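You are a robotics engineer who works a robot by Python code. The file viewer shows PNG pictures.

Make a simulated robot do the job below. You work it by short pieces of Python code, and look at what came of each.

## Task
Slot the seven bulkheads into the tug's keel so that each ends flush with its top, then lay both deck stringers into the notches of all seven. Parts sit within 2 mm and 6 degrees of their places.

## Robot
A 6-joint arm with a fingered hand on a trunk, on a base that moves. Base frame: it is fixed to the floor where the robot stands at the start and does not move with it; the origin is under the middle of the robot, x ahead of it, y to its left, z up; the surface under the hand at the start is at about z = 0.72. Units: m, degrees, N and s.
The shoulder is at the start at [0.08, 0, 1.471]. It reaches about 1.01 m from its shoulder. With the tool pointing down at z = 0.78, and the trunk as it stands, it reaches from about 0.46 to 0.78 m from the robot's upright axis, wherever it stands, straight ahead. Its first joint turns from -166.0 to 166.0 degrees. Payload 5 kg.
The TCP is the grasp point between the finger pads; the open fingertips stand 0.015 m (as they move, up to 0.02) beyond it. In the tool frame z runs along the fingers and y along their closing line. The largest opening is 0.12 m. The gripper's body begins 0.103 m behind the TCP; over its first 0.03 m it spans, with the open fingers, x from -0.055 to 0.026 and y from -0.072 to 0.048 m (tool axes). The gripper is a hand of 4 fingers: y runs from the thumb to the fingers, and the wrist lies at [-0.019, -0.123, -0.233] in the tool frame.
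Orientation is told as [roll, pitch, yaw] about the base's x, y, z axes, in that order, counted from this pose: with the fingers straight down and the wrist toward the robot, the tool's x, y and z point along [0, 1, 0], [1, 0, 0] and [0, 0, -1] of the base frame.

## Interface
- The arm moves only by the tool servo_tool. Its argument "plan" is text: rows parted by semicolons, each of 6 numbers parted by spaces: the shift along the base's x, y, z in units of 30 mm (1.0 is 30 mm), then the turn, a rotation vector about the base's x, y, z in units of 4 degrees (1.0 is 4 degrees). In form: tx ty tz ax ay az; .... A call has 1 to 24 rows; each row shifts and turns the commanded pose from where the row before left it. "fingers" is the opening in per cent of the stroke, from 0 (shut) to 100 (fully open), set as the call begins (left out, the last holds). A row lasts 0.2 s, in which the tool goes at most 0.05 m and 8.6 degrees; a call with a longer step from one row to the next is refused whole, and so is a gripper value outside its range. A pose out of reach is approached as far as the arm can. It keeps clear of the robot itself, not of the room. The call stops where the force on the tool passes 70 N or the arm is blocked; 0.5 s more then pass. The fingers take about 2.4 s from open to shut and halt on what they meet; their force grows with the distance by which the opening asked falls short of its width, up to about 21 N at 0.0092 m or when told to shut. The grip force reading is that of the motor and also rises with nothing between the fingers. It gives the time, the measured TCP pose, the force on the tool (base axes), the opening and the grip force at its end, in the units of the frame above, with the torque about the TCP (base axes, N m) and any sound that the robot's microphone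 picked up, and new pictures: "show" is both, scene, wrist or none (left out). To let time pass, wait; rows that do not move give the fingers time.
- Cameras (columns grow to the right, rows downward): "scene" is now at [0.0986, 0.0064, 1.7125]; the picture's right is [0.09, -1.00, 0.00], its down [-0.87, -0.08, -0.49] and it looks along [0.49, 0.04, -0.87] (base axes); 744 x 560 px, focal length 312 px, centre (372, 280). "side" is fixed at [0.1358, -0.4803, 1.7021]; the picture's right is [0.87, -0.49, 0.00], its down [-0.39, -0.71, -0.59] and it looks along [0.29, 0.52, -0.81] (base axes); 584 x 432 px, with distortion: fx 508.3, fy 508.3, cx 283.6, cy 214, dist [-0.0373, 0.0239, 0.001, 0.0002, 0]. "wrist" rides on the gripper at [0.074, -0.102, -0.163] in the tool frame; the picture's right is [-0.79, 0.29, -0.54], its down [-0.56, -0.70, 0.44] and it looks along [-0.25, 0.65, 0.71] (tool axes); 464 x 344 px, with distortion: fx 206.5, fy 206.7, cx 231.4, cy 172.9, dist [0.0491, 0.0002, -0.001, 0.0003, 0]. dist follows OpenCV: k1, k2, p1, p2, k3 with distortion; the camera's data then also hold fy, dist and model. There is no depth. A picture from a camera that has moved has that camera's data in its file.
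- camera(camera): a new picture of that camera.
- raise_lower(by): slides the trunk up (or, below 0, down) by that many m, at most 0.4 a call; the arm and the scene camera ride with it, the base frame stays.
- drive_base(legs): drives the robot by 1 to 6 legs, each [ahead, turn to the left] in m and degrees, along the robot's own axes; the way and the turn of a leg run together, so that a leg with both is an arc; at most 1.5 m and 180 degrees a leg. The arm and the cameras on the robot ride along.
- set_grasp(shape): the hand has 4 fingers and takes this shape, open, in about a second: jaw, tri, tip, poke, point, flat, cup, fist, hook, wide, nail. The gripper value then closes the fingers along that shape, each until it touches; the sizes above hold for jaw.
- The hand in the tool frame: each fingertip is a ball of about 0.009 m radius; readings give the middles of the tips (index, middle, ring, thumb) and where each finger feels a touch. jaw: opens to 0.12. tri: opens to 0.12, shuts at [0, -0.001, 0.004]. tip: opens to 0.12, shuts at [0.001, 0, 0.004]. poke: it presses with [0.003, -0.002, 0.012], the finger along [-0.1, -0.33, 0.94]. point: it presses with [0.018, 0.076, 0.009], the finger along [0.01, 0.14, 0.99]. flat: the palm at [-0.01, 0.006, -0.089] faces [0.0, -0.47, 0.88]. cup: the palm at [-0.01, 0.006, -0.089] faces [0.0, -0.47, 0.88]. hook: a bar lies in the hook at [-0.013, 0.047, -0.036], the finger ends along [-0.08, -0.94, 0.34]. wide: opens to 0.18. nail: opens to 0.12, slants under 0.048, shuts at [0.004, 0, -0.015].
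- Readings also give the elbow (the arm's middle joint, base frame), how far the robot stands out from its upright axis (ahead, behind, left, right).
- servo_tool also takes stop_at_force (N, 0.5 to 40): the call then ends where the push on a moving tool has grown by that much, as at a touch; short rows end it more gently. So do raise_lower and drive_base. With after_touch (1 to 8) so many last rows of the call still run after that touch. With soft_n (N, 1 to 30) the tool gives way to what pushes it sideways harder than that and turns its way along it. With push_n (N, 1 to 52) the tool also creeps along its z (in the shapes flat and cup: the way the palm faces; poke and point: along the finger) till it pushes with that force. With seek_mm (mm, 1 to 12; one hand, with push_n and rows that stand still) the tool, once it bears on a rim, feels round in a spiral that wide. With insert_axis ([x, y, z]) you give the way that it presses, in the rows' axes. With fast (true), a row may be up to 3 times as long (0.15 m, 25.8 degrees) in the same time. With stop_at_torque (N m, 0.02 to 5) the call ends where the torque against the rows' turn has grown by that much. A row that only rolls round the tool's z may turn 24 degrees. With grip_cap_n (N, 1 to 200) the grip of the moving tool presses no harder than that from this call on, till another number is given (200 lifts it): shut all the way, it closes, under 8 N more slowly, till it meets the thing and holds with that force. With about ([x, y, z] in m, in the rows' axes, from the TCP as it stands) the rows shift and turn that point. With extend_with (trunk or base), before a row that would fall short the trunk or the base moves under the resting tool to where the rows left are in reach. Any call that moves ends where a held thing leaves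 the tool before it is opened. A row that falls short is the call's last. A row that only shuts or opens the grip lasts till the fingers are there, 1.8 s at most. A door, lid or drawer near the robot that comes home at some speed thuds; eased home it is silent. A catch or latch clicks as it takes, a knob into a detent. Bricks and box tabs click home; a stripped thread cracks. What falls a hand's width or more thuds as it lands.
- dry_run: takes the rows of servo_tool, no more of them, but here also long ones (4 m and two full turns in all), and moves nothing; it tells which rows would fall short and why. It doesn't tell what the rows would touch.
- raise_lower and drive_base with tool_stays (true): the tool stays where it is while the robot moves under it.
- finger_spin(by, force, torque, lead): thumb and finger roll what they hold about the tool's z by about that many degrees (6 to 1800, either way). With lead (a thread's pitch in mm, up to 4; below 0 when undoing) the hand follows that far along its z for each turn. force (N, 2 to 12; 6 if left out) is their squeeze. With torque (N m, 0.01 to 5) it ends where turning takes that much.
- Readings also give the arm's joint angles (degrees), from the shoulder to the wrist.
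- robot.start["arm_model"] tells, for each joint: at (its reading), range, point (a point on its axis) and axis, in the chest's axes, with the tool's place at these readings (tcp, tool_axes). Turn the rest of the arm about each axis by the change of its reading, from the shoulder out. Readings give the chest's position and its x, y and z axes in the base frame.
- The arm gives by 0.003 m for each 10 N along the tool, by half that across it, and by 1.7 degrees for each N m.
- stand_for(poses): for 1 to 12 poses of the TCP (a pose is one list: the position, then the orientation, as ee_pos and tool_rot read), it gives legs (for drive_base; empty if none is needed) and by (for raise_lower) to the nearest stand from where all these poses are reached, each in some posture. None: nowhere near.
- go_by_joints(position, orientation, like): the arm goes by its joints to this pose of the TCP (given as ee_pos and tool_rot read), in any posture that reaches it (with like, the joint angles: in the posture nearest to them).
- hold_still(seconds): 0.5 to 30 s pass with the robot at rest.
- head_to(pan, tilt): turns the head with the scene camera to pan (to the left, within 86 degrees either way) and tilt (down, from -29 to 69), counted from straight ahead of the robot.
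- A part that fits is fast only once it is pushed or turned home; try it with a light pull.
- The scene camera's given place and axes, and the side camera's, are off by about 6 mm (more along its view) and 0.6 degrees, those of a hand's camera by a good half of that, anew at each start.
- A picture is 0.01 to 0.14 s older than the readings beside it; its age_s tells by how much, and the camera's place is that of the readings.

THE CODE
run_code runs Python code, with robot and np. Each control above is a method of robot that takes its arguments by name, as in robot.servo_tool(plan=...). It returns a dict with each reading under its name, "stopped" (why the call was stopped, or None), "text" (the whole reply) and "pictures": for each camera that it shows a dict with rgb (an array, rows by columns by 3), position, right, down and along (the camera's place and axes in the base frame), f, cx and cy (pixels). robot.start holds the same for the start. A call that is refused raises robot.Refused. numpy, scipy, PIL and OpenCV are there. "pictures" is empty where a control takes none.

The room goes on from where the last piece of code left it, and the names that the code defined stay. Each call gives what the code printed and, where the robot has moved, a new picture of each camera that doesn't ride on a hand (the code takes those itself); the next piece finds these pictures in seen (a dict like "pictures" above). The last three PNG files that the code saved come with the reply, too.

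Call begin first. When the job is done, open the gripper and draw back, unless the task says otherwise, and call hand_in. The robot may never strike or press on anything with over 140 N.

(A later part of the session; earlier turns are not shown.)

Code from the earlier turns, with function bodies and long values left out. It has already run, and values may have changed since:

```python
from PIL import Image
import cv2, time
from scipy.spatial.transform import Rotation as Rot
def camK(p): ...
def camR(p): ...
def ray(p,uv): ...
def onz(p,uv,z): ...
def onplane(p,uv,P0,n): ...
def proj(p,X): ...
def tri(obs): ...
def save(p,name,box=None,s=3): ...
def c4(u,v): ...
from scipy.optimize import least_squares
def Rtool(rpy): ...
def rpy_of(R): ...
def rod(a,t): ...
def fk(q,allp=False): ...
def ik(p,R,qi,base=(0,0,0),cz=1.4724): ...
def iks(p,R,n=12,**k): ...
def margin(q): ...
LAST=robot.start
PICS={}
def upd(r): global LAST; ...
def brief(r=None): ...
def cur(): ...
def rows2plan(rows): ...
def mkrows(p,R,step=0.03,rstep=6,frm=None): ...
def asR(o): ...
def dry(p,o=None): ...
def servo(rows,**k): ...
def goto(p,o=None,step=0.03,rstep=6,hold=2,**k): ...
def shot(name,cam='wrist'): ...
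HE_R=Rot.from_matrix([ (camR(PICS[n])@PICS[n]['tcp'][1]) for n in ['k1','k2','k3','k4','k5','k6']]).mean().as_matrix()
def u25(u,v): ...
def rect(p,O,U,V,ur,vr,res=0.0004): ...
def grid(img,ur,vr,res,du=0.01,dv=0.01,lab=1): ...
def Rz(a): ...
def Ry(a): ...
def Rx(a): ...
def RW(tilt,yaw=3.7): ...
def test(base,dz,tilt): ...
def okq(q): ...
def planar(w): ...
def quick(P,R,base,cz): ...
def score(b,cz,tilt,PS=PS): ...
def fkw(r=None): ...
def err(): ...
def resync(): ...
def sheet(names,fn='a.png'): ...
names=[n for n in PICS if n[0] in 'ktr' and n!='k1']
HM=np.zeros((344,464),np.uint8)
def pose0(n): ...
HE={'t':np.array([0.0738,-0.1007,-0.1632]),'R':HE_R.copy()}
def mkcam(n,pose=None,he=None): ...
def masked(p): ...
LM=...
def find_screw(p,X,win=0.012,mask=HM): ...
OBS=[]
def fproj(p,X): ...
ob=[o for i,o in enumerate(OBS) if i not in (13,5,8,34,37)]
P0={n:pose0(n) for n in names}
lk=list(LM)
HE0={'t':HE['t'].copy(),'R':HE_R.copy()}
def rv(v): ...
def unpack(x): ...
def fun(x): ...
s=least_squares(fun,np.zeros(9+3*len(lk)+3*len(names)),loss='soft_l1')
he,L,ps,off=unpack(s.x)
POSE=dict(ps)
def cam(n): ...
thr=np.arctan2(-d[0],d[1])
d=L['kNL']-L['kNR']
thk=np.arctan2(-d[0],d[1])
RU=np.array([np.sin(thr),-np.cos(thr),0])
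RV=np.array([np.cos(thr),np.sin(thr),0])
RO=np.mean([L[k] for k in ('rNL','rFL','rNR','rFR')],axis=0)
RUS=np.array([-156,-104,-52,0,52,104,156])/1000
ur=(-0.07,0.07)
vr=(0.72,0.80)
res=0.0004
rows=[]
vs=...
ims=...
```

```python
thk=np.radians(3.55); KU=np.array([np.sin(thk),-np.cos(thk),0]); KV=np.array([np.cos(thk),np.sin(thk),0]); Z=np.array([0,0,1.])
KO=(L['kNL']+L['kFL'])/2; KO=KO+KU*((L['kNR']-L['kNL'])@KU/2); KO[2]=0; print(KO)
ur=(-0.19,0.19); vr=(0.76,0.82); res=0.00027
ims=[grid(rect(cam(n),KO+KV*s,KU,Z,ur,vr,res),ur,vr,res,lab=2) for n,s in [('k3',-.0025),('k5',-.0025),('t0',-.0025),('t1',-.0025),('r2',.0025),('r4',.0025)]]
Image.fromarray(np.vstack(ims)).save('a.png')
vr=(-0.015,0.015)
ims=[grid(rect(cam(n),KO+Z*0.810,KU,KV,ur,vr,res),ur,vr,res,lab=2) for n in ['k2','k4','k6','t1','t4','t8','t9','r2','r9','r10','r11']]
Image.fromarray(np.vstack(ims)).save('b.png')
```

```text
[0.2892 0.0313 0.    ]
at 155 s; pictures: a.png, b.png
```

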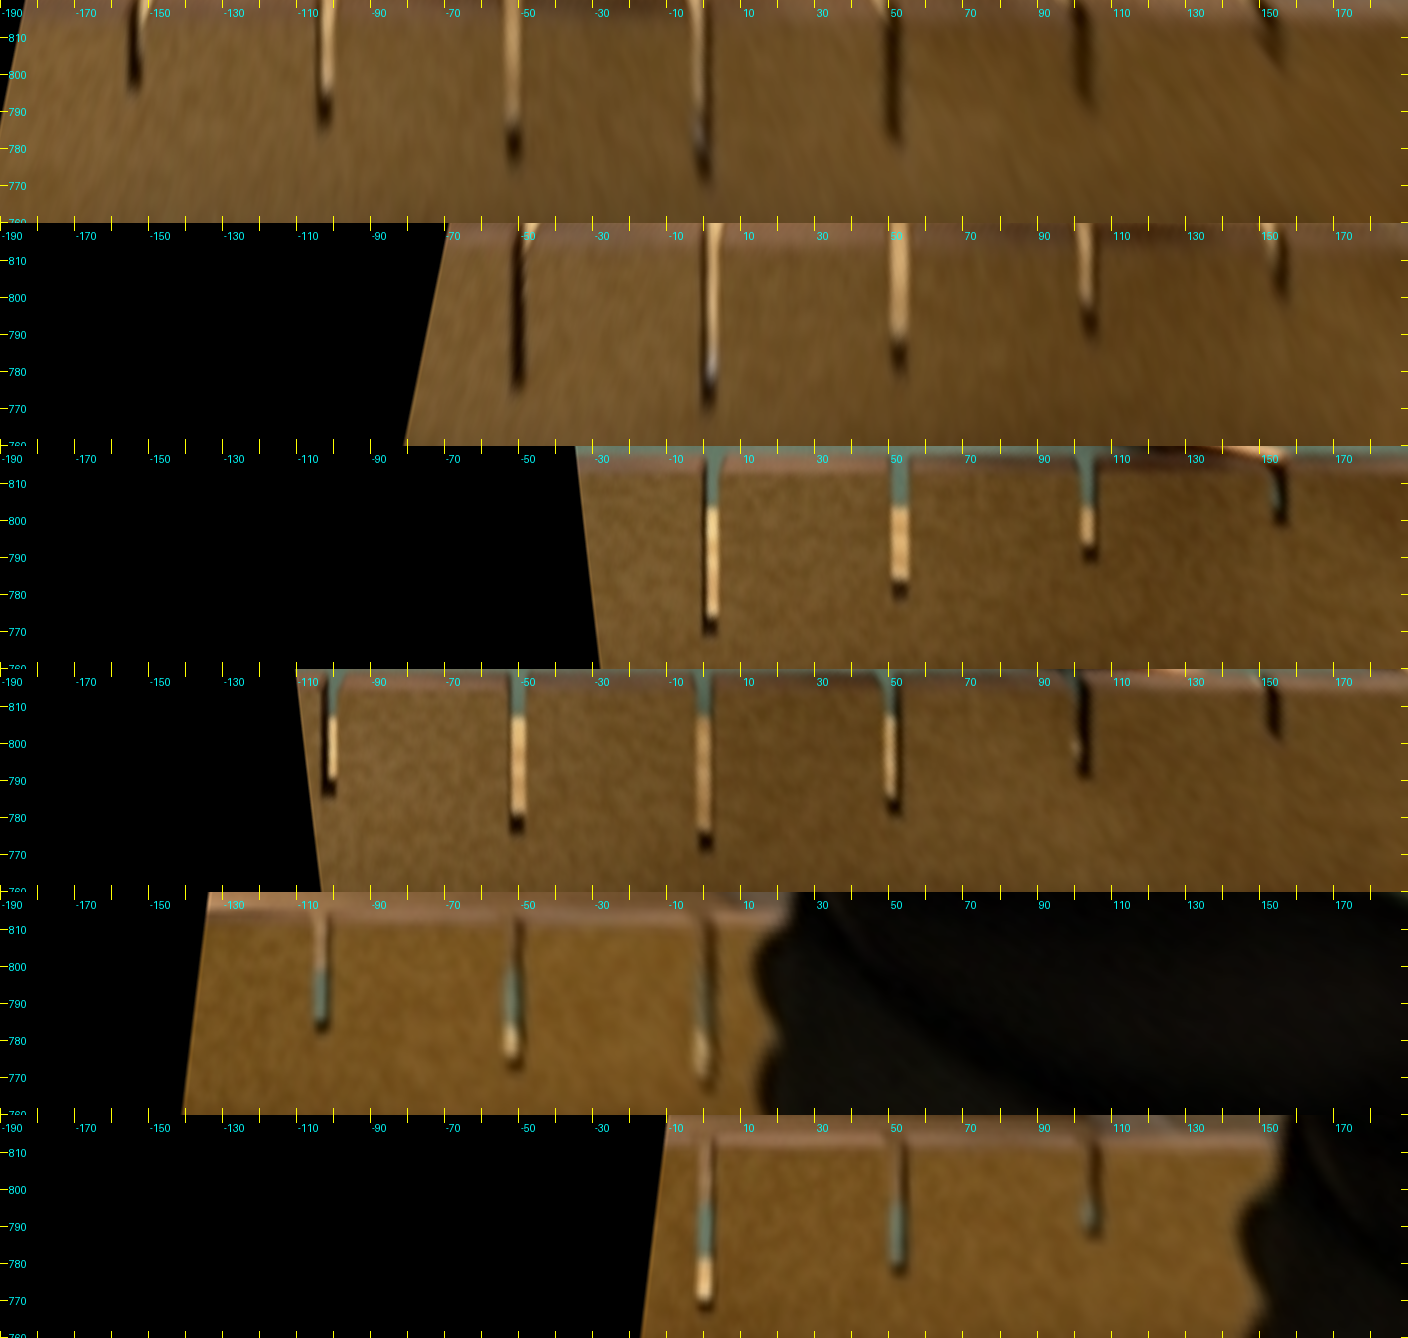

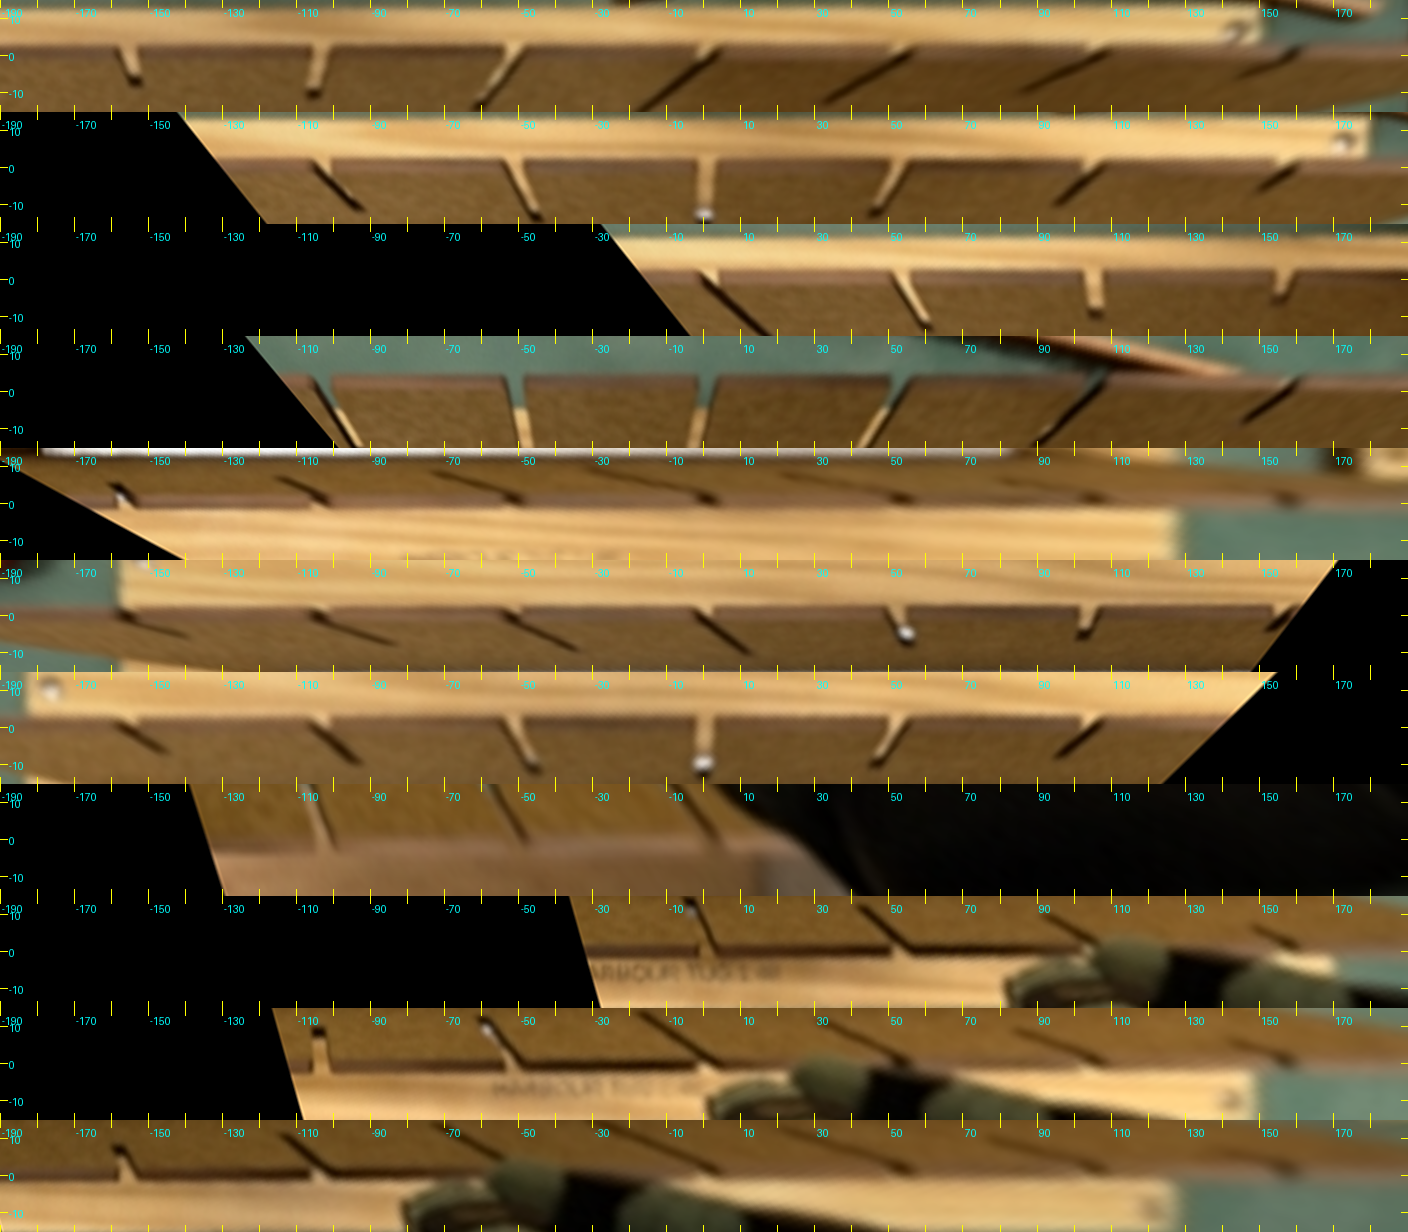

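```python
from scipy.ndimage import map_coordinates, gaussian_filter
def lum(p):
    if 'L' not in p: p['L']=gaussian_filter(p['rgb'].astype(float)@[.299,.587,.114],0.5)
    return p['L']
def measure(p,A,B,ts,pol=None,rad=2.5,ming=5,mask=None,img=None):
    # edge offset along image normal for points on segment AB
    X=A+np.outer(ts,B-A); c=(X-p['position'])@np.array([p['right'],p['down'],p['along']]).T
    uv=fproj(p,X); t=fproj(p,X+(B-A)*1e-3)-uv; t/=np.linalg.norm(t,axis=1)[:,None]; nn=np.c_[-t[:,1],t[:,0]]
    H,W=p['rgb'].shape[:2]
    ok=(c[:,2]>0.05)&(uv[:,0]>5)&(uv[:,0]<W-6)&(uv[:,1]>5)&(uv[:,1]<H-6)&(np.hypot(c[:,0],c[:,1])<1.6*c[:,2])
    if mask is not None: ok&=mask[np.clip(uv[:,1],0,H-1).astype(int),np.clip(uv[:,0],0,W-1).astype(int)]==0
    if pol is not None:  # pol: 3D direction toward the bright side
        sg=np.sign(((fproj(p,X+np.array(pol)*1e-4)-uv)*nn).sum(1)); nn=nn*sg[:,None]
    out=[]; ds=np.arange(-rad-.5,rad+.51,0.1); I=lum(p) if img is None else img
    for i in np.where(ok)[0]:
        q=uv[i]+ds[:,None,None]*nn[i]+np.array([-1,0,1.])[None,:,None]*t[i]
        pr=map_coordinates(I,[q[...,1],q[...,0]],order=1).mean(1)
        g=pr[10:]-pr[:-10]; g=g if pol is not None else np.abs(g); g=np.convolve(np.pad(g,3,'edge'),np.ones(7)/7,'valid'); k=g.argmax()
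        if g[k]<ming or k<2 or k>len(g)-3: continue
        lo=k; hi=k
        while lo>0 and g[lo-1]>0.6*g[k]: lo-=1
        while hi<len(g)-1 and g[hi+1]>0.6*g[k]: hi+=1
        w=g[lo:hi+1]-0.6*g[k]; dd=(w*ds[5:-5][lo:hi+1]).sum()/w.sum()
        out.append((ts[i],uv[i]+dd*nn[i],nn[i],g[k]))
    return out
G=dict(kx=289.2,ky=31.3,kth=3.55,kL=240,kW=50,kz=731,bL=171,bW=14,bz=739,bu=0,top=811,t=2,kv=0.0,rx=471.4,ry=42.5,rth=3.55,rL=219,rW=65,rz=726.5)
def frame(x,y,th):
    a=np.radians(th); return np.array([x,y,0])/1000,np.array([np.sin(a),-np.cos(a),0]),np.array([np.cos(a),np.sin(a),0])
def segs(g):
    S={}; O,U,V=frame(g['kx'],g['ky'],g['kth']); f=lambda u,v,z:O+(U*u+V*v+Z*z)/1000
    for s in (-1,1):
        S['kb',s]=(f(-g['kL']+4,s*g['kW'],g['kz']),f(g['kL']-4,s*g['kW'],g['kz']),-s*V,30)
        S['ke',s]=(f(s*g['kL'],-g['kW']+4,g['kz']),f(s*g['kL'],g['kW']-4,g['kz']),-s*U,12)
        S['bar',s]=(f(g['bu']-g['bL']+4,g['kv']+s*g['bW'],g['bz']),f(g['bu']+g['bL']-4,g['kv']+s*g['bW'],g['bz']),-s*V,24)
        for s2 in(-1,1): S['bare',s,s2]=(f(g['bu']+s2*g['bL'],g['kv']+s*6,g['bz']),f(g['bu']+s2*g['bL'],g['kv']+s*11,g['bz']),-s2*U,2)
        for k in range(-4,4): S['top',s,k]=(f(52*k+8,g['kv']+s*g['t'],g['top']),f(52*k+44,g['kv']+s*g['t'],g['top']),s*V+Z,4)
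    O,U,V=frame(g['rx'],g['ry'],g['rth'])
    for s in (-1,1):
        S['rb',s]=(f(-g['rL']+4,s*g['rW'],g['rz']),f(g['rL']-4,s*g['rW'],g['rz']),-s*V,30)
        S['re',s]=(f(s*g['rL'],-g['rW']+4,g['rz']),f(s*g['rL'],g['rW']-4,g['rz']),-s*U,14)
    return S
def hitbox(C,X,O,U,V,lo,hi):
    M=np.array([U,V,Z]); c=M@(C-O); d=(X-C)@M.T; d[np.abs(d)<1e-9]=1e-9
    t1=(np.array(lo)/1000-c)/d; t2=(np.array(hi)/1000-c)/d
    a=np.minimum(t1,t2).max(1); b=np.maximum(t1,t2).min(1); return (a<b)&(a<0.995)&(b>0)
HMd=cv2.dilate(HM,np.ones((9,9),np.uint8))
def collect(p,g,mask=HMd,rad=2.5,extra=None):
    out=[]; O,U,V=frame(g['kx'],g['ky'],g['kth']); O2,U2,V2=frame(g['rx'],g['ry'],g['rth']); C=p['position']; cv=(C-O)@V
    for key,(A,B,pol,n) in segs(g).items():
        ts=(np.arange(n)+.5)/n; X=A+np.outer(ts,B-A)
        if key[0]=='top':
            if cv*key[1]>-0.004: continue
            vis=np.ones(n,bool)
        else: vis=~hitbox(C,X,O,U,V,[-228,-5,700],[228,5,816])
        vis&=~hitbox(C,X,O2,U2,V2,[-170,-32,700],[170,97,797])
        if extra is not None: vis&=~extra(C,X)
        for m in measure(p,A,B,ts[vis],pol,rad=rad,ming=10,mask=mask): out.append((key,)+m)
    return out
gk=list(G)
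def ba(names,G,POSE,HE,rad):
    ms={n:collect(mkcam(n,POSE[n],HE),G,rad=rad) for n in names}; keys=list(segs(G)); 
    D={n:(np.array([keys.index(m[0]) for m in ms[n]]),np.array([m[1] for m in ms[n]]),np.array([m[2] for m in ms[n]]),np.array([m[3] for m in ms[n]])) for n in names}
    ng=len(gk)
    def un(x):
        he={'t':HE0['t']+x[:3]/1000,'R':HE0['R']@rv(x[3:6])}; g={k:G[k]+x[6+i] for i,k in enumerate(gk)}; o=6+ng
        ps={n:(P0[n][0]+x[o+3+6*i:o+6+6*i]/1000+(x[o:o+3]/1000 if n[0]!='r' else 0),rv(x[o+6+6*i:o+9+6*i])@P0[n][1]) for i,n in enumerate(names)}
        return he,g,ps
    def f(x):
        he,g,ps=un(x); S=segs(g); AA=np.array([S[k][0] for k in keys]); BB=np.array([S[k][1] for k in keys]); r=[]
        for n in names:
            i,t,uv,nn=D[n]; r.append(((fproj(mkcam(n,ps[n],he),AA[i]+(BB[i]-AA[i])*t[:,None])-uv)*nn).sum(1)/0.4)
        o=6+ng; pp=x[o+3:].reshape(-1,6)
        return np.r_[np.concatenate(r),x[:3]/4,x[3:6]/0.5,x[6:o]/10,x[o:o+3]/1.5,pp[:,:3].ravel()/0.5,pp[:,3:].ravel()/0.05]
    x0=np.zeros(9+ng+6*len(names)); x0[:3]=(HE['t']-HE0['t'])*1000
    s=least_squares(f,x0,loss='soft_l1',max_nfev=15); N=sum(len(m) for m in ms.values())
    print('n',N,'mad px',np.median(np.abs(s.fun[:N]))*0.4,'he',s.x[:6],'sd',np.sqrt(np.diag(np.linalg.inv(s.jac.T@s.jac)))[:6])
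    return un(s.x),s,ms
t=time.time()
for rad in (3,1.8):
    (HE_,G,POSE),s,ms=ba(names,G,POSE,HE,rad); HE.update(HE_)
    print({k:round(float(v),2) for k,v in G.items()})
o=6+len(gk); print(s.x[o:o+3]); print(s.x[o+3:].reshape(-1,6).std(0)); print(time.time()-t)
```

```text
n 2218 mad px 0.1087146615052512 he [-3.8713 -6.8251 -1.3729  0.2004 -0.1971 -0.1264] sd [0.5333 0.6267 1.3886 0.0424 0.0357 0.0665]
{'kx': 289.77, 'ky': 31.35, 'kth': 3.52, 'kL': 240.19, 'kW': 49.71, 'kz': 731.0, 'bL': 169.96, 'bW': 13.46, 'bz': 738.84, 'bu': -0.27, 'top': 810.17, 't': 2.24, 'kv': 0.02, 'rx': 472.14, 'ry': 42.55, 'rth': 3.54, 'rL': 220.07, 'rW': 64.67, 'rz': 727.04}
n 2192 mad px 0.10868405570148476 he [-3.736  -6.9931 -1.3623  0.1782 -0.2232 -0.1557] sd [0.5522 0.6264 1.4028 0.0417 0.036  0.0706]
{'kx': 289.78, 'ky': 31.58, 'kth': 3.49, 'kL': 240.27, 'kW': 49.73, 'kz': 730.63, 'bL': 170.02, 'bW': 13.48, 'bz': 738.52, 'bu': -0.23, 'top': 809.99, 't': 2.23, 'kv': 0.02, 'rx': 472.31, 'ry': 42.67, 'rth': 3.51, 'rL': 220.18, 'rW': 64.73, 'rz': 726.65}
[ 0.5142 -0.1889 -0.4834]
[0.3716 0.4527 0.8028 0.0242 0.0535 0.0261]
36.395277976989746
at 155 s; pictures: none, as the robot has not moved
```

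```python
KO,KU,KV=frame(G['kx'],G['ky'],G['kth']); RO,RU,RV=frame(G['rx'],G['ry'],G['rth'])
def toolcam(p,he=None):
    he=he or HE; p=dict(p); p['right'],p['down'],p['along']=he['R']; p['position']=he['t']; return p
def over(p,box,s,circ=(),lines=(),pts=()):
    x0,y0,x1,y1=box; M=np.array([[s,0,-s*x0],[0,s,-s*y0]],float)
    im=cv2.warpAffine(p['rgb'],M,(int((x1-x0)*s),int((y1-y0)*s)),flags=cv2.INTER_CUBIC)
    def T(X): return ((fproj(p,X)-[x0,y0])*s*16).astype(np.int32)
    for c,r,col in circ:
        d=np.array(c)-p['position']; d/=np.linalg.norm(d); a=np.cross(d,[1,0,0.3]); a/=np.linalg.norm(a); b=np.cross(d,a); an=np.linspace(0,2*np.pi,40)
        cv2.polylines(im,[T(np.array(c)+r*(np.outer(np.cos(an),a)+np.outer(np.sin(an),b)))],True,col,1,cv2.LINE_AA,4)
    for X,col in lines:
        X=np.array(X); XX=np.concatenate([np.linspace(X[i],X[i+1],8) for i in range(len(X)-1)]); cv2.polylines(im,[T(XX)],False,col,1,cv2.LINE_AA,4)
    for X,col in pts:
        for q in T(X): cv2.circle(im,tuple(int(v) for v in q),24,col,-1,cv2.LINE_AA,4)
    return im
def gam(p,g=0.6):
    p=dict(p); p['rgb']=(255*(p['rgb']/255.)**g).astype(np.uint8); return p
ims=[]
for n in ('t5','r12'):
    p=gam(PICS[n]); ft=np.array(p['rd']['fingertips']); print(ft)
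    ims.append(over(toolcam(p),(190,170,280,260),7.5,circ=[(ft[0],0.009,(255,0,0)),(ft[3],0.009,(0,255,255))]))
Image.fromarray(np.hstack(ims)).save('a.png')
```

```text
[[ 0.0038  0.0038  0.0046]
 [-0.011  -0.0044 -0.0556]
 [-0.0325 -0.0084 -0.0662]
 [-0.0024 -0.0108  0.0037]]
[[ 0.0032  0.0066  0.0052]
 [-0.0112 -0.0048 -0.0561]
 [-0.0325 -0.0084 -0.0662]
 [-0.0025 -0.0089  0.0043]]
at 155 s; pictures: a.png
```

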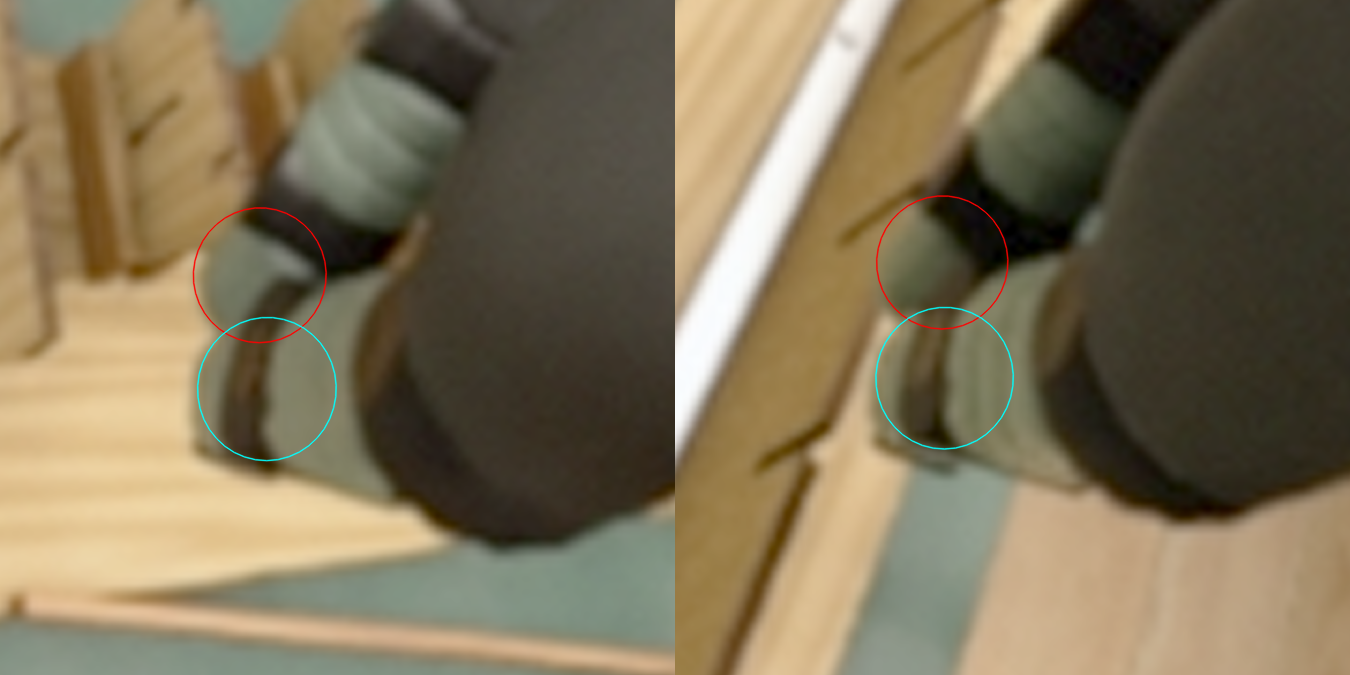

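```python
goto([0.40,0.10,0.88],RW(0,3.5))
ZR=[np.zeros(6)]
for shape in ('tip','tri'):
    r=upd(robot.set_grasp(shape=shape))
    for f,n in ((25,12),(14,4),(8,4),(4,4)):
        r=servo(ZR*n,fingers=f); print(shape,f,r['grip_width'],r['gripper_force'],(np.array(r['fingertips'])*1000).round(1).tolist())
    shot(shape)
Image.fromarray(np.hstack([over(toolcam(gam(PICS[n])),(150,120,350,300),3.4) for n in ('tip','tri')])).save('a.png')
```

```text
tip 25 0.0313 0.1 [[1.5, 24.0, 4.6], [-11.4, -3.5, -56.3], [-33.4, -8.1, -65.6], [-0.3, -25.1, 2.9]]
tip 14 0.0166 0.0 [[1.9, 16.9, 4.9], [-12.0, -3.9, -56.2], [-33.4, -8.1, -65.6], [0.2, -17.9, 3.3]]
tip 8 0.0097 0.1 [[1.5, 14.1, 5.2], [-10.8, -3.5, -55.1], [-33.4, -8.1, -65.6], [-0.4, -14.7, 4.0]]
tip 4 0.0039 0.1 [[2.5, 11.5, 4.8], [-10.8, -3.5, -55.1], [-33.4, -8.1, -65.6], [0.2, -13.6, 3.8]]
tri 25 0.0302 0.2 [[11.1, 23.7, 5.0], [-12.0, 24.4, 4.3], [-32.8, -7.3, -66.2], [-0.1, -24.9, 2.8]]
tri 14 0.0163 0.0 [[11.8, 17.2, 3.5], [-10.5, 17.4, 4.3], [-32.1, -7.7, -64.2], [-0.2, -17.6, 4.3]]
tri 8 0.0101 0.1 [[11.7, 14.1, 4.9], [-11.3, 13.6, 5.4], [-32.1, -7.7, -64.2], [-0.2, -14.5, 3.2]]
tri 4 0.0039 0.0 [[11.3, 11.7, 4.1], [-11.0, 11.2, 4.7], [-33.0, -7.8, -65.8], [-0.4, -12.2, 4.5]]
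at 179 s; pictures: scene, side, a.png
```

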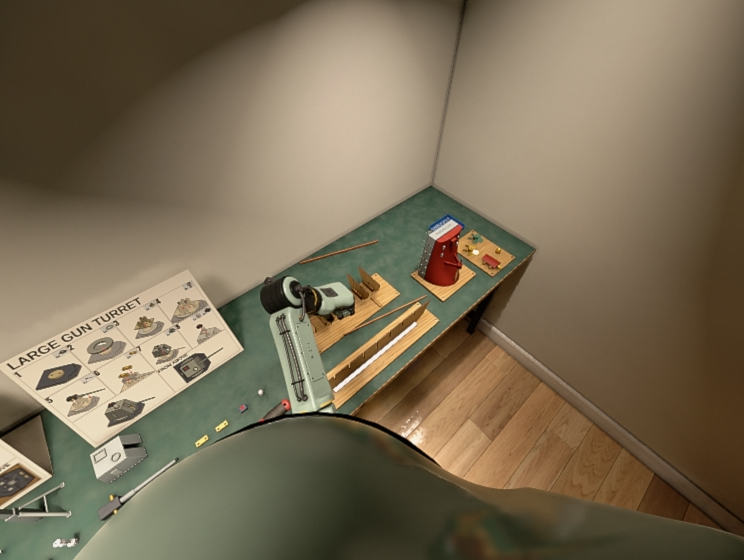

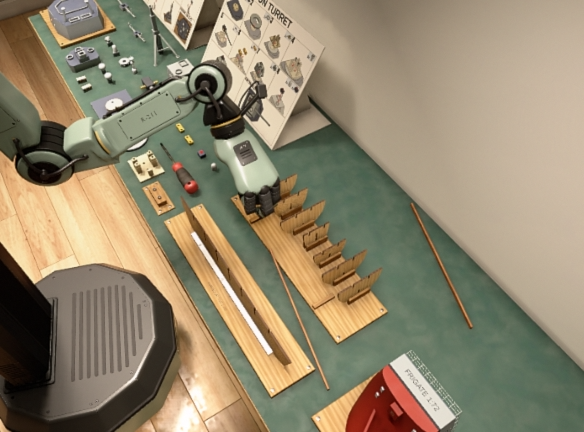

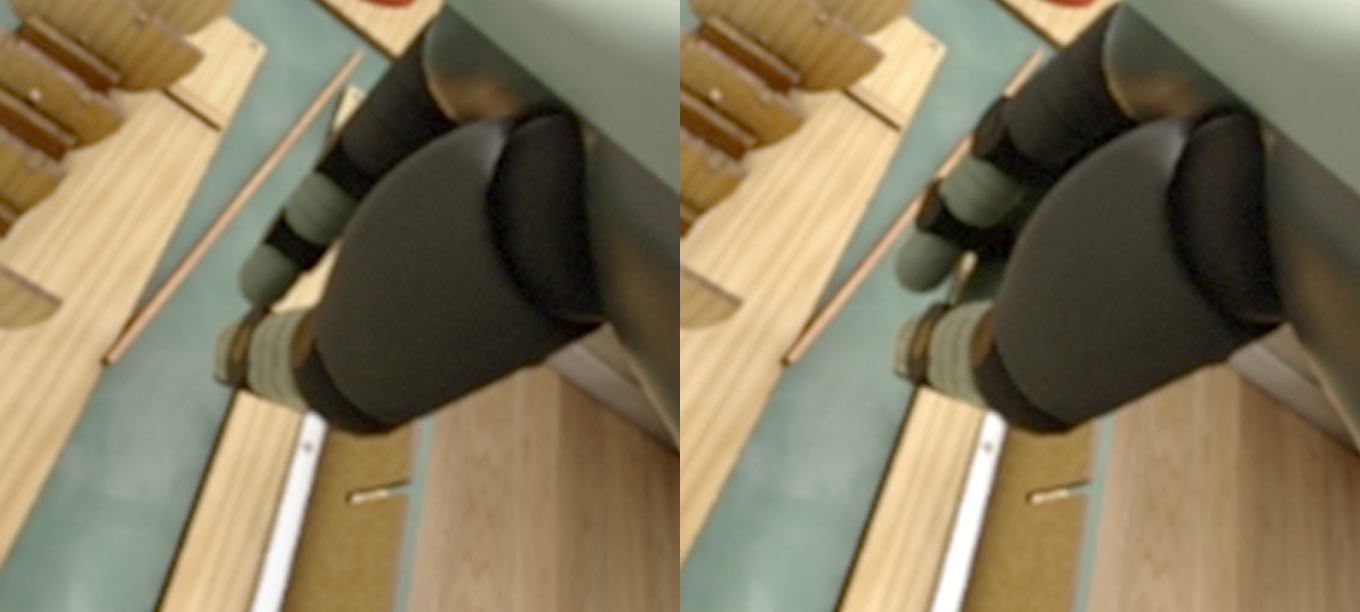

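```python
BK={1:dict(u=-156,top=786,w=51.5,d=30,slot=2),2:dict(u=-104,top=789,w=46.5,d=25,slot=6),3:dict(u=-52,top=792,w=60,d=45,slot=4),4:dict(u=0,top=789,w=33,d=15,slot=7),
    5:dict(u=52,top=780,w=41,d=20,slot=1),6:dict(u=104,top=793,w=56.5,d=40,slot=3),7:dict(u=156,top=794,w=55,d=35,slot=5)}
for b in BK.values(): b['v']=33
def rk(u,v,z): return RO+(RU*u+RV*v+Z*z)/1000
def kk(u,v,z): return KO+(KU*u+KV*v+Z*z)/1000
def topview(i,ns):
    b=BK[i]; ur=(-0.066,0.066); vr=(-0.009,0.009); res=0.00019; ims=[]
    for n in ns:
        im=grid(rect(gam(cam(n),0.8),rk(b['u'],b['v'],b['top']),RV,RU,ur,vr,res),ur,vr,res,0.01,0.002,2).copy()
        for y in (-.002,.002): im[int((vr[1]-y)/res),::6]=(255,255,255)
        for x in (-b['w'],-20,20,b['w']): im[::4,int((x/1000-ur[0])/res)]=(255,255,255)
        cv2.putText(im,'R%d %s'%(i,n),(320,88),0,0.5,(255,255,255)); ims.append(im)
    return np.hstack(ims)
vs={1:['t5','r2','r0','t6'],2:['r2','r3','t6','r0'],3:['r3','r4','t6','r2'],4:['r4','r5','t7','r3'],5:['r5','r6','t7','r4'],6:['r6','r5','k6','r7'],7:['r6','r7','k6','r4']}
rows=[topview(i,vs[i][j:j+2]) for i in BK for j in (0,2)]
Image.fromarray(np.vstack(rows)).save('a.png')
```

```text
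at 179 s; pictures: a.png
```

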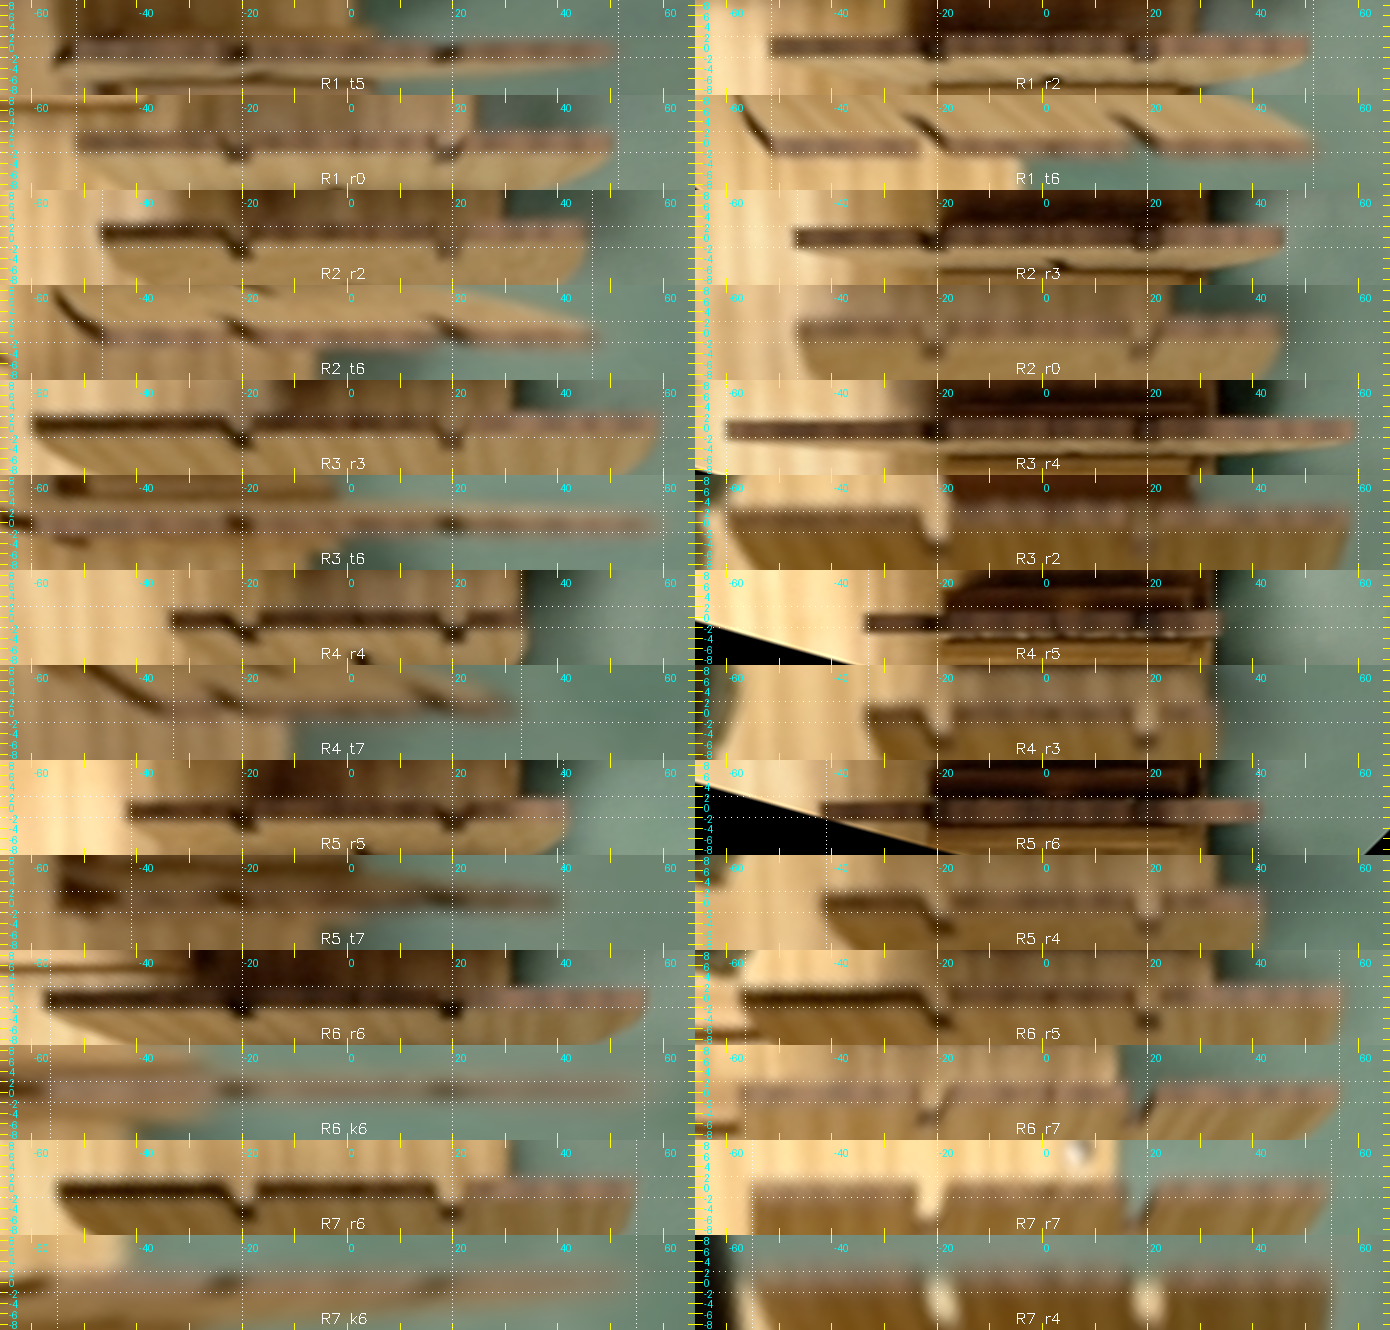

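```python
for i,du in zip(range(1,8),(-.3,0,-.5,-1,-.6,0,-.3)): BK[i]['u']+=du; BK[i]['v']=32.7
RB=RW(0,3.5)
def est(r=None):
    r=r or LAST; pf,Rf=fkw(r); return 0.6*pf+0.4*np.array(r['ee_pos']),Rf
def rel(d,dr=(0,0,0),step=0.03,hold=2,**k):
    d=np.array(d,float); dr=np.array(dr,float)
    n=int(max(1,np.ceil(np.linalg.norm(d)/step-1e-6),np.ceil(np.linalg.norm(dr)/6)))
    rows=[np.r_[d,dr]/n]*n+ZR*hold
    while rows:
        r=servo(rows[:24],**k); rows=rows[24:]
        if r['stopped']: print('STOPPED',r['stopped']); break
    return r
def moveto(p,R=None,tol=None,check=True,**k):
    for it in range(3):
        p0,R0=est(); R1=R0 if R is None else asR(R)
        d=np.array(p)-p0; dr=np.degrees(Rot.from_matrix(R1@R0.T).as_rotvec())
        if it and (tol is None or np.linalg.norm(d)<tol): break
        if check and it==0 and (np.linalg.norm(d)>0.04 or np.linalg.norm(dr)>5):
            n=int(min(24,max(1,np.ceil(np.linalg.norm(d)/0.03),np.ceil(np.linalg.norm(dr)/6))))
            t=robot.dry_run(plan=rows2plan([np.r_[d,dr]/n]*n))['text']
            if not t.startswith('every'): raise RuntimeError(t)
        r=rel(d,dr,**k)
        if r['stopped']: break
    return r
def inK(p): return np.array([(p-KO)@KU,(p-KO)@KV,p[2]])*1000
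def inR(p): return np.array([(p-RO)@RU,(p-RO)@RV,p[2]])*1000
def st(fr=inK):
    r=LAST; p,R=est(); 
    print('uvz',fr(p).round(1),'rot',np.degrees(Rot.from_matrix(R@RB.T).as_rotvec()).round(2),'F',r.get('mean force',r['force']),'M',r['moment'],'w',r['grip_width'],'gf',r['gripper_force'],'stop',r['stopped'])
    for l in r['text'].split('\n'):
        k=l.split(':')[0]
        if k not in ('clock','ee_pos','tool_rot','force','moment','grip_width','gripper_force','shape','fingertips','joint angles','elbow','trunk travel left (down, up)','robot x, y, heading','stands out','chest position','chest axes','head pan, tilt','mean force',"joints allow a turn about the tool's z of"): print('   >',l)
def loc(n,mask=None,extra=None,rads=(3,1.8),verbose=True):
    p0,R0=pose0(n); ps=(p0,R0); lum(PICS[n]); S=segs(G); x=np.zeros(6)
    for rad in rads:
        ms=collect(mkcam(n,ps),G,mask=HMd if mask is None else mask,rad=rad,extra=extra)
        if len(ms)<5: break
        X=np.array([S[m[0]][0]+(S[m[0]][1]-S[m[0]][0])*m[1] for m in ms]); uv=np.array([m[2] for m in ms]); nn=np.array([m[3] for m in ms])
        def f(x): return np.r_[((fproj(mkcam(n,(p0+x[:3]/1000,rv(x[3:])@R0)),X)-uv)*nn).sum(1)/0.4,x[:3]/[0.6,0.6,0.8],x[3:]/0.04]
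        s=least_squares(f,x,loss='soft_l1'); x=s.x; ps=(p0+x[:3]/1000,rv(x[3:])@R0)
    if verbose and len(ms)>=5: print('loc',n,len(ms),'mad %.2f'%(np.median(np.abs(s.fun[:-6]))*.4),x.round(2),'sd',np.sqrt(np.diag(np.linalg.inv(s.jac.T@s.jac)))[:3].round(2))
    POSE[n]=ps; return ps
b=BK[1]
moveto(rk(b['u'],b['v'],880),RB,fingers=16)
moveto(rk(b['u'],b['v'],b['top']+22),RB,tol=0.0007); st(inR)
shot('g1a'); ps=loc('g1a'); print(inR(ps[0]))
def ftw(n): 
    t,R=POSE.get(n) or pose0(n); return t+np.array(PICS[n]['rd']['fingertips'])@R.T
def plate(f,b,du=0):
    return [f(b['u']+du,b['v']+v,b['top']+z) for v,z in ((-b['w'],0),(-22.5,0),(-22.5,-10),(-17.5,-10),(-17.5,0),(17.5,0),(17.5,-10),(22.5,-10),(22.5,0),(b['w'],0))]
Image.fromarray(over(gam(cam('g1a'),0.8),(100,130,340,320),5,circ=[(q,0.009,(255,0,0)) for q in ftw('g1a')[[0,3]]],lines=[(plate(rk,b,-2),(0,255,255))])).save('a.png')
```

```text
uvz [-155.8   32.6  807.7] rot [ 0.08  0.28 -0.03] F [0.54, -0.27, -0.55] M [-0.01, 0.04, 0.02] w 0.0183 gf 0.1 stop None
loc g1a 40 mad 0.15 [ 0.22 -0.19  0.26 -0.01  0.   -0.03] sd [0.25 0.15 0.35]
[-155.6098   32.8449  807.9938]
at 182 s; pictures: scene, side, a.png
```

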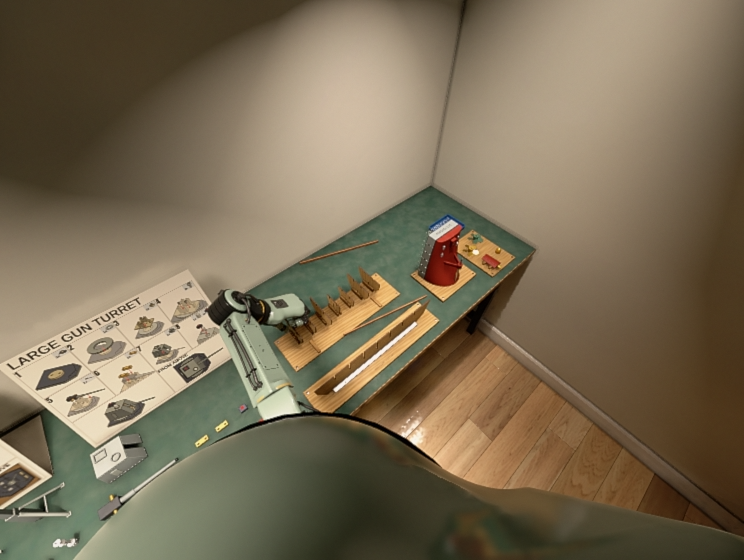

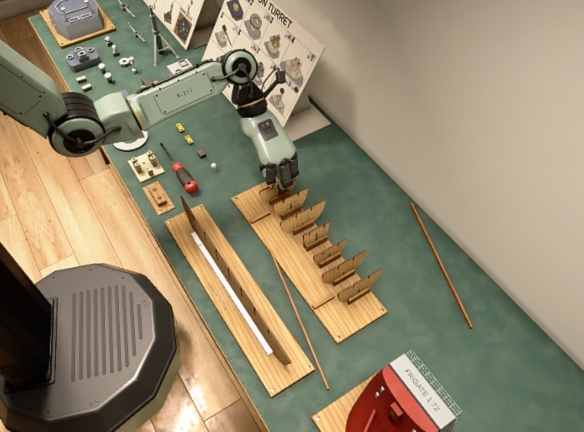

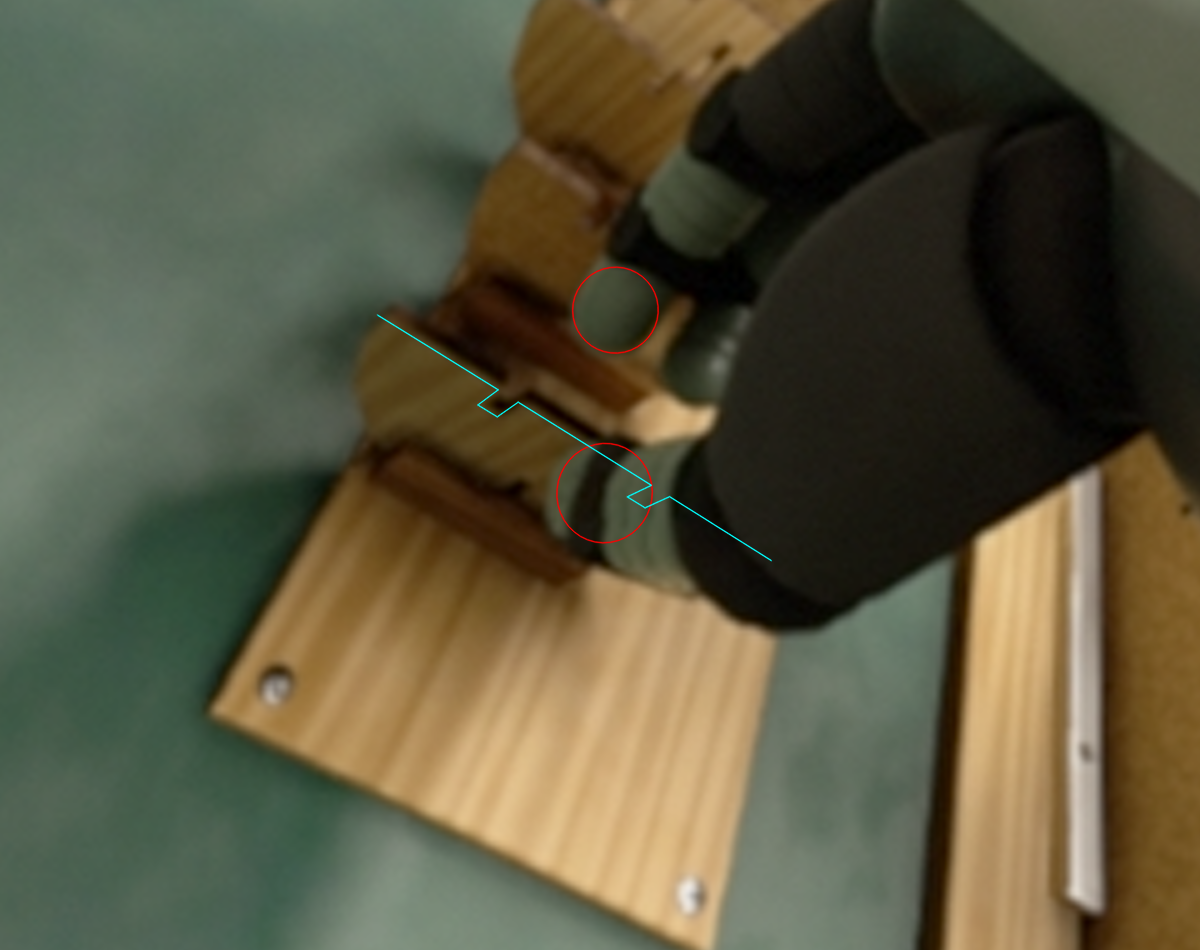

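```python
moveto(rk(b['u'],b['v'],b['top']-3.5),RB,step=0.008,stop_at_force=4); st(inR)
moveto(rk(b['u'],b['v'],b['top']-3.5),RB); st(inR)
shot('g1b'); ps=loc('g1b'); print(inR(ps[0]))
r=servo(ZR*4,fingers=7); st(inR)
r=servo(ZR*7,fingers=0,grip_cap_n=12); st(inR); print(np.array(r['fingertips'])*1000)
shot('g1c'); ps=loc('g1c'); print(inR(ps[0]))
Image.fromarray(np.hstack([over(gam(cam(n),0.7),(150,160,290,290),5,circ=[(q,0.009,(255,0,0)) for q in ftw(n)[[0,3]]],lines=[(plate(rk,b,-2),(0,255,255))]) for n in('g1b','g1c')])).save('a.png')
```

```text
uvz [-156.5   32.6  783.7] rot [-0.23 -0.19 -0.  ] F [0.1, 0.17, -0.8] M [0.02, -0.02, -0.01] w 0.0183 gf 0.1 stop None
uvz [-155.5   33.3  782.3] rot [-0.24 -0.18 -0.  ] F [-0.5, 0.43, -0.27] M [0.03, 0.01, 0.0] w 0.0183 gf 0.0 stop None
loc g1b 38 mad 0.14 [ 0.05  0.04  0.07 -0.01  0.   -0.03] sd [0.24 0.14 0.32]
[-155.5169   33.3439  782.3776]
uvz [-155.5   33.4  782.7] rot [-0.25 -0.28 -0.  ] F [0.05, 0.09, -0.03] M [-0.01, 0.02, -0.03] w 0.0085 gf 0.1 stop None
uvz [-155.4   33.4  782.7] rot [-0.25 -0.23  0.08] F [-0.29, -0.11, 0.22] M [-0.01, 0.0, 0.02] w 0.0 gf 11.4 stop None
   > touch: [[0.0101, 0.0023, 0.004], [-0.0112, 0.0024, 0.0051], -, [-0.0003, -0.0023, 0.0031]]
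[[ 11.4   8.8   5. ]
 [-10.9   7.7   5.9]
 [-33.2  -7.4 -75.4]
 [ -0.4  -8.5   2.9]]
loc g1c 38 mad 0.14 [-0.18  0.07  0.11 -0.01  0.   -0.03] sd [0.24 0.14 0.32]
[-155.4765   33.1742  782.7985]
at 188 s; pictures: scene, side, a.png
```

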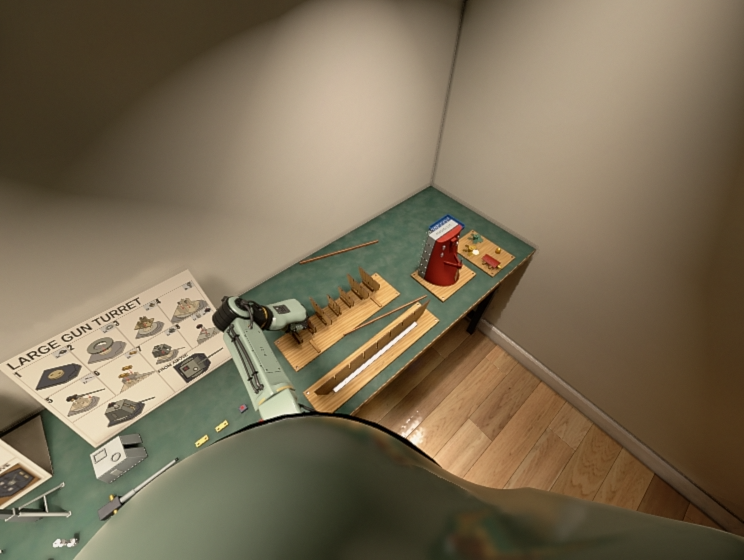

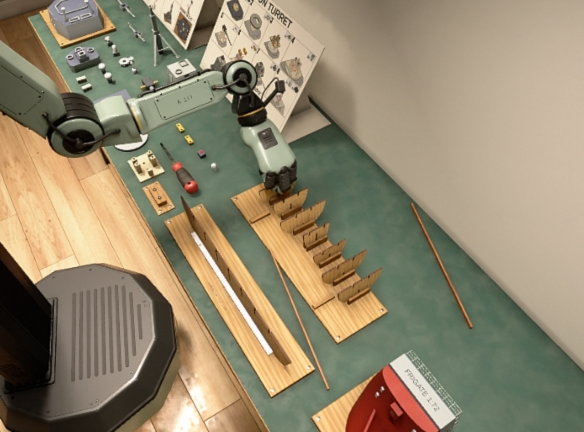

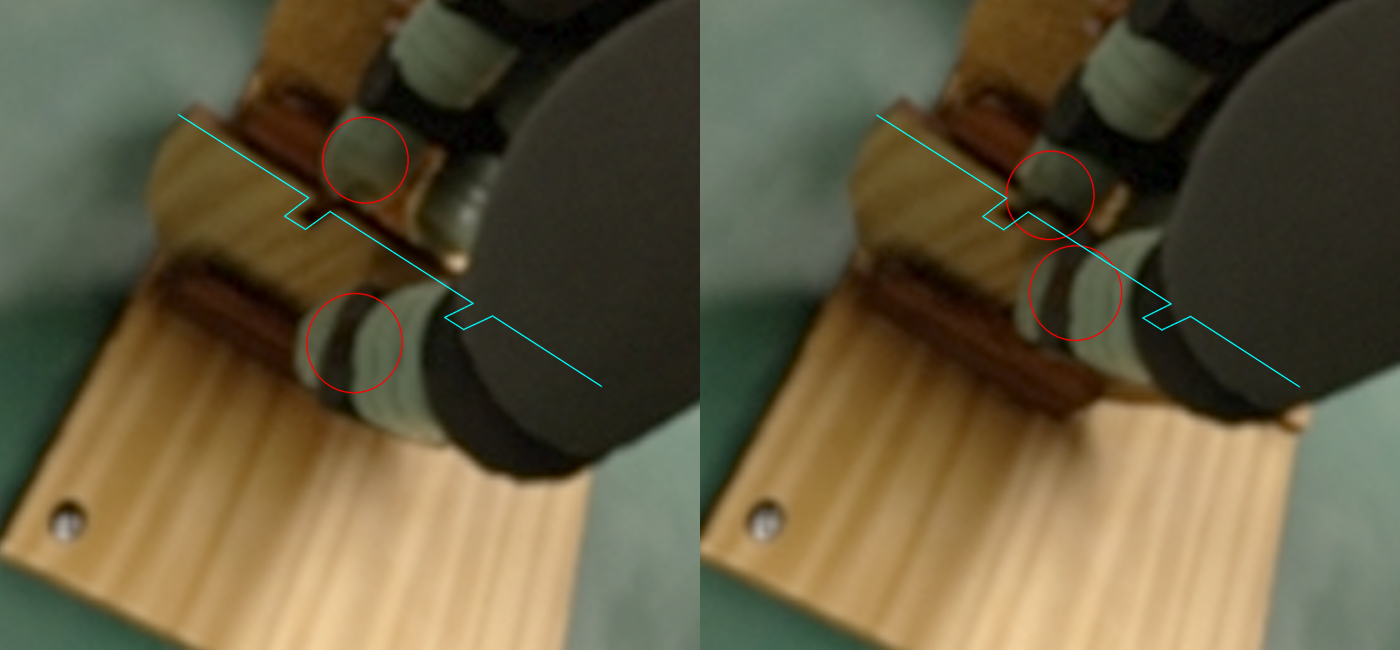

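```python
rel([0,0,0.024],step=0.006); st(inR)
shot('g1d')
rel([0,0,0.075],step=0.02); st(inR)
shot('g1e')
def heldplate(b,off=(0,0,0)):
    # tool frame outline of near (thumb side) face
    return [np.array([v,-2,-3.3-z])/1000+off for v,z in ((-b['w'],0),(-22.5,0),(-22.5,-10),(-17.5,-10),(-17.5,0),(17.5,0),(17.5,-10),(22.5,-10),(22.5,0),(b['w'],0))]
H=b['top']-726.3
sl=[np.array([v,-2,-3.3+z])/1000 for v,z in ((-25,H),(-2.3,H),(-2.3,b['d']),(2.3,b['d']),(2.3,H),(25,H))]
Image.fromarray(np.hstack([over(toolcam(gam(PICS[n],0.7)),(150,160,290,290),5,lines=[(heldplate(b),(0,255,255)),(sl,(0,255,255))]) for n in('g1d','g1e')])).save('a.png')
```

```text
uvz [-156.2   32.4  805.9] rot [ 0.05  0.08 -0.03] F [-0.1, 0.37, 0.07] M [0.0, -0.01, -0.02] w 0.0 gf 12.2 stop None
   > touch: [[0.0103, 0.0032, 0.004], [-0.0104, 0.0016, 0.005], -, [-0.0001, -0.002, 0.004]]
uvz [-155.6   33.5  881.4] rot [0.09 0.07 0.07] F [-0.25, 0.08, -0.2] M [0.01, 0.02, 0.01] w 0.0 gf 12.2 stop None
   > touch: [[0.0108, 0.0035, 0.0044], [-0.0101, 0.0014, 0.0048], -, [0.0004, -0.0023, 0.0039]]
at 190 s; pictures: scene, side, a.png
```

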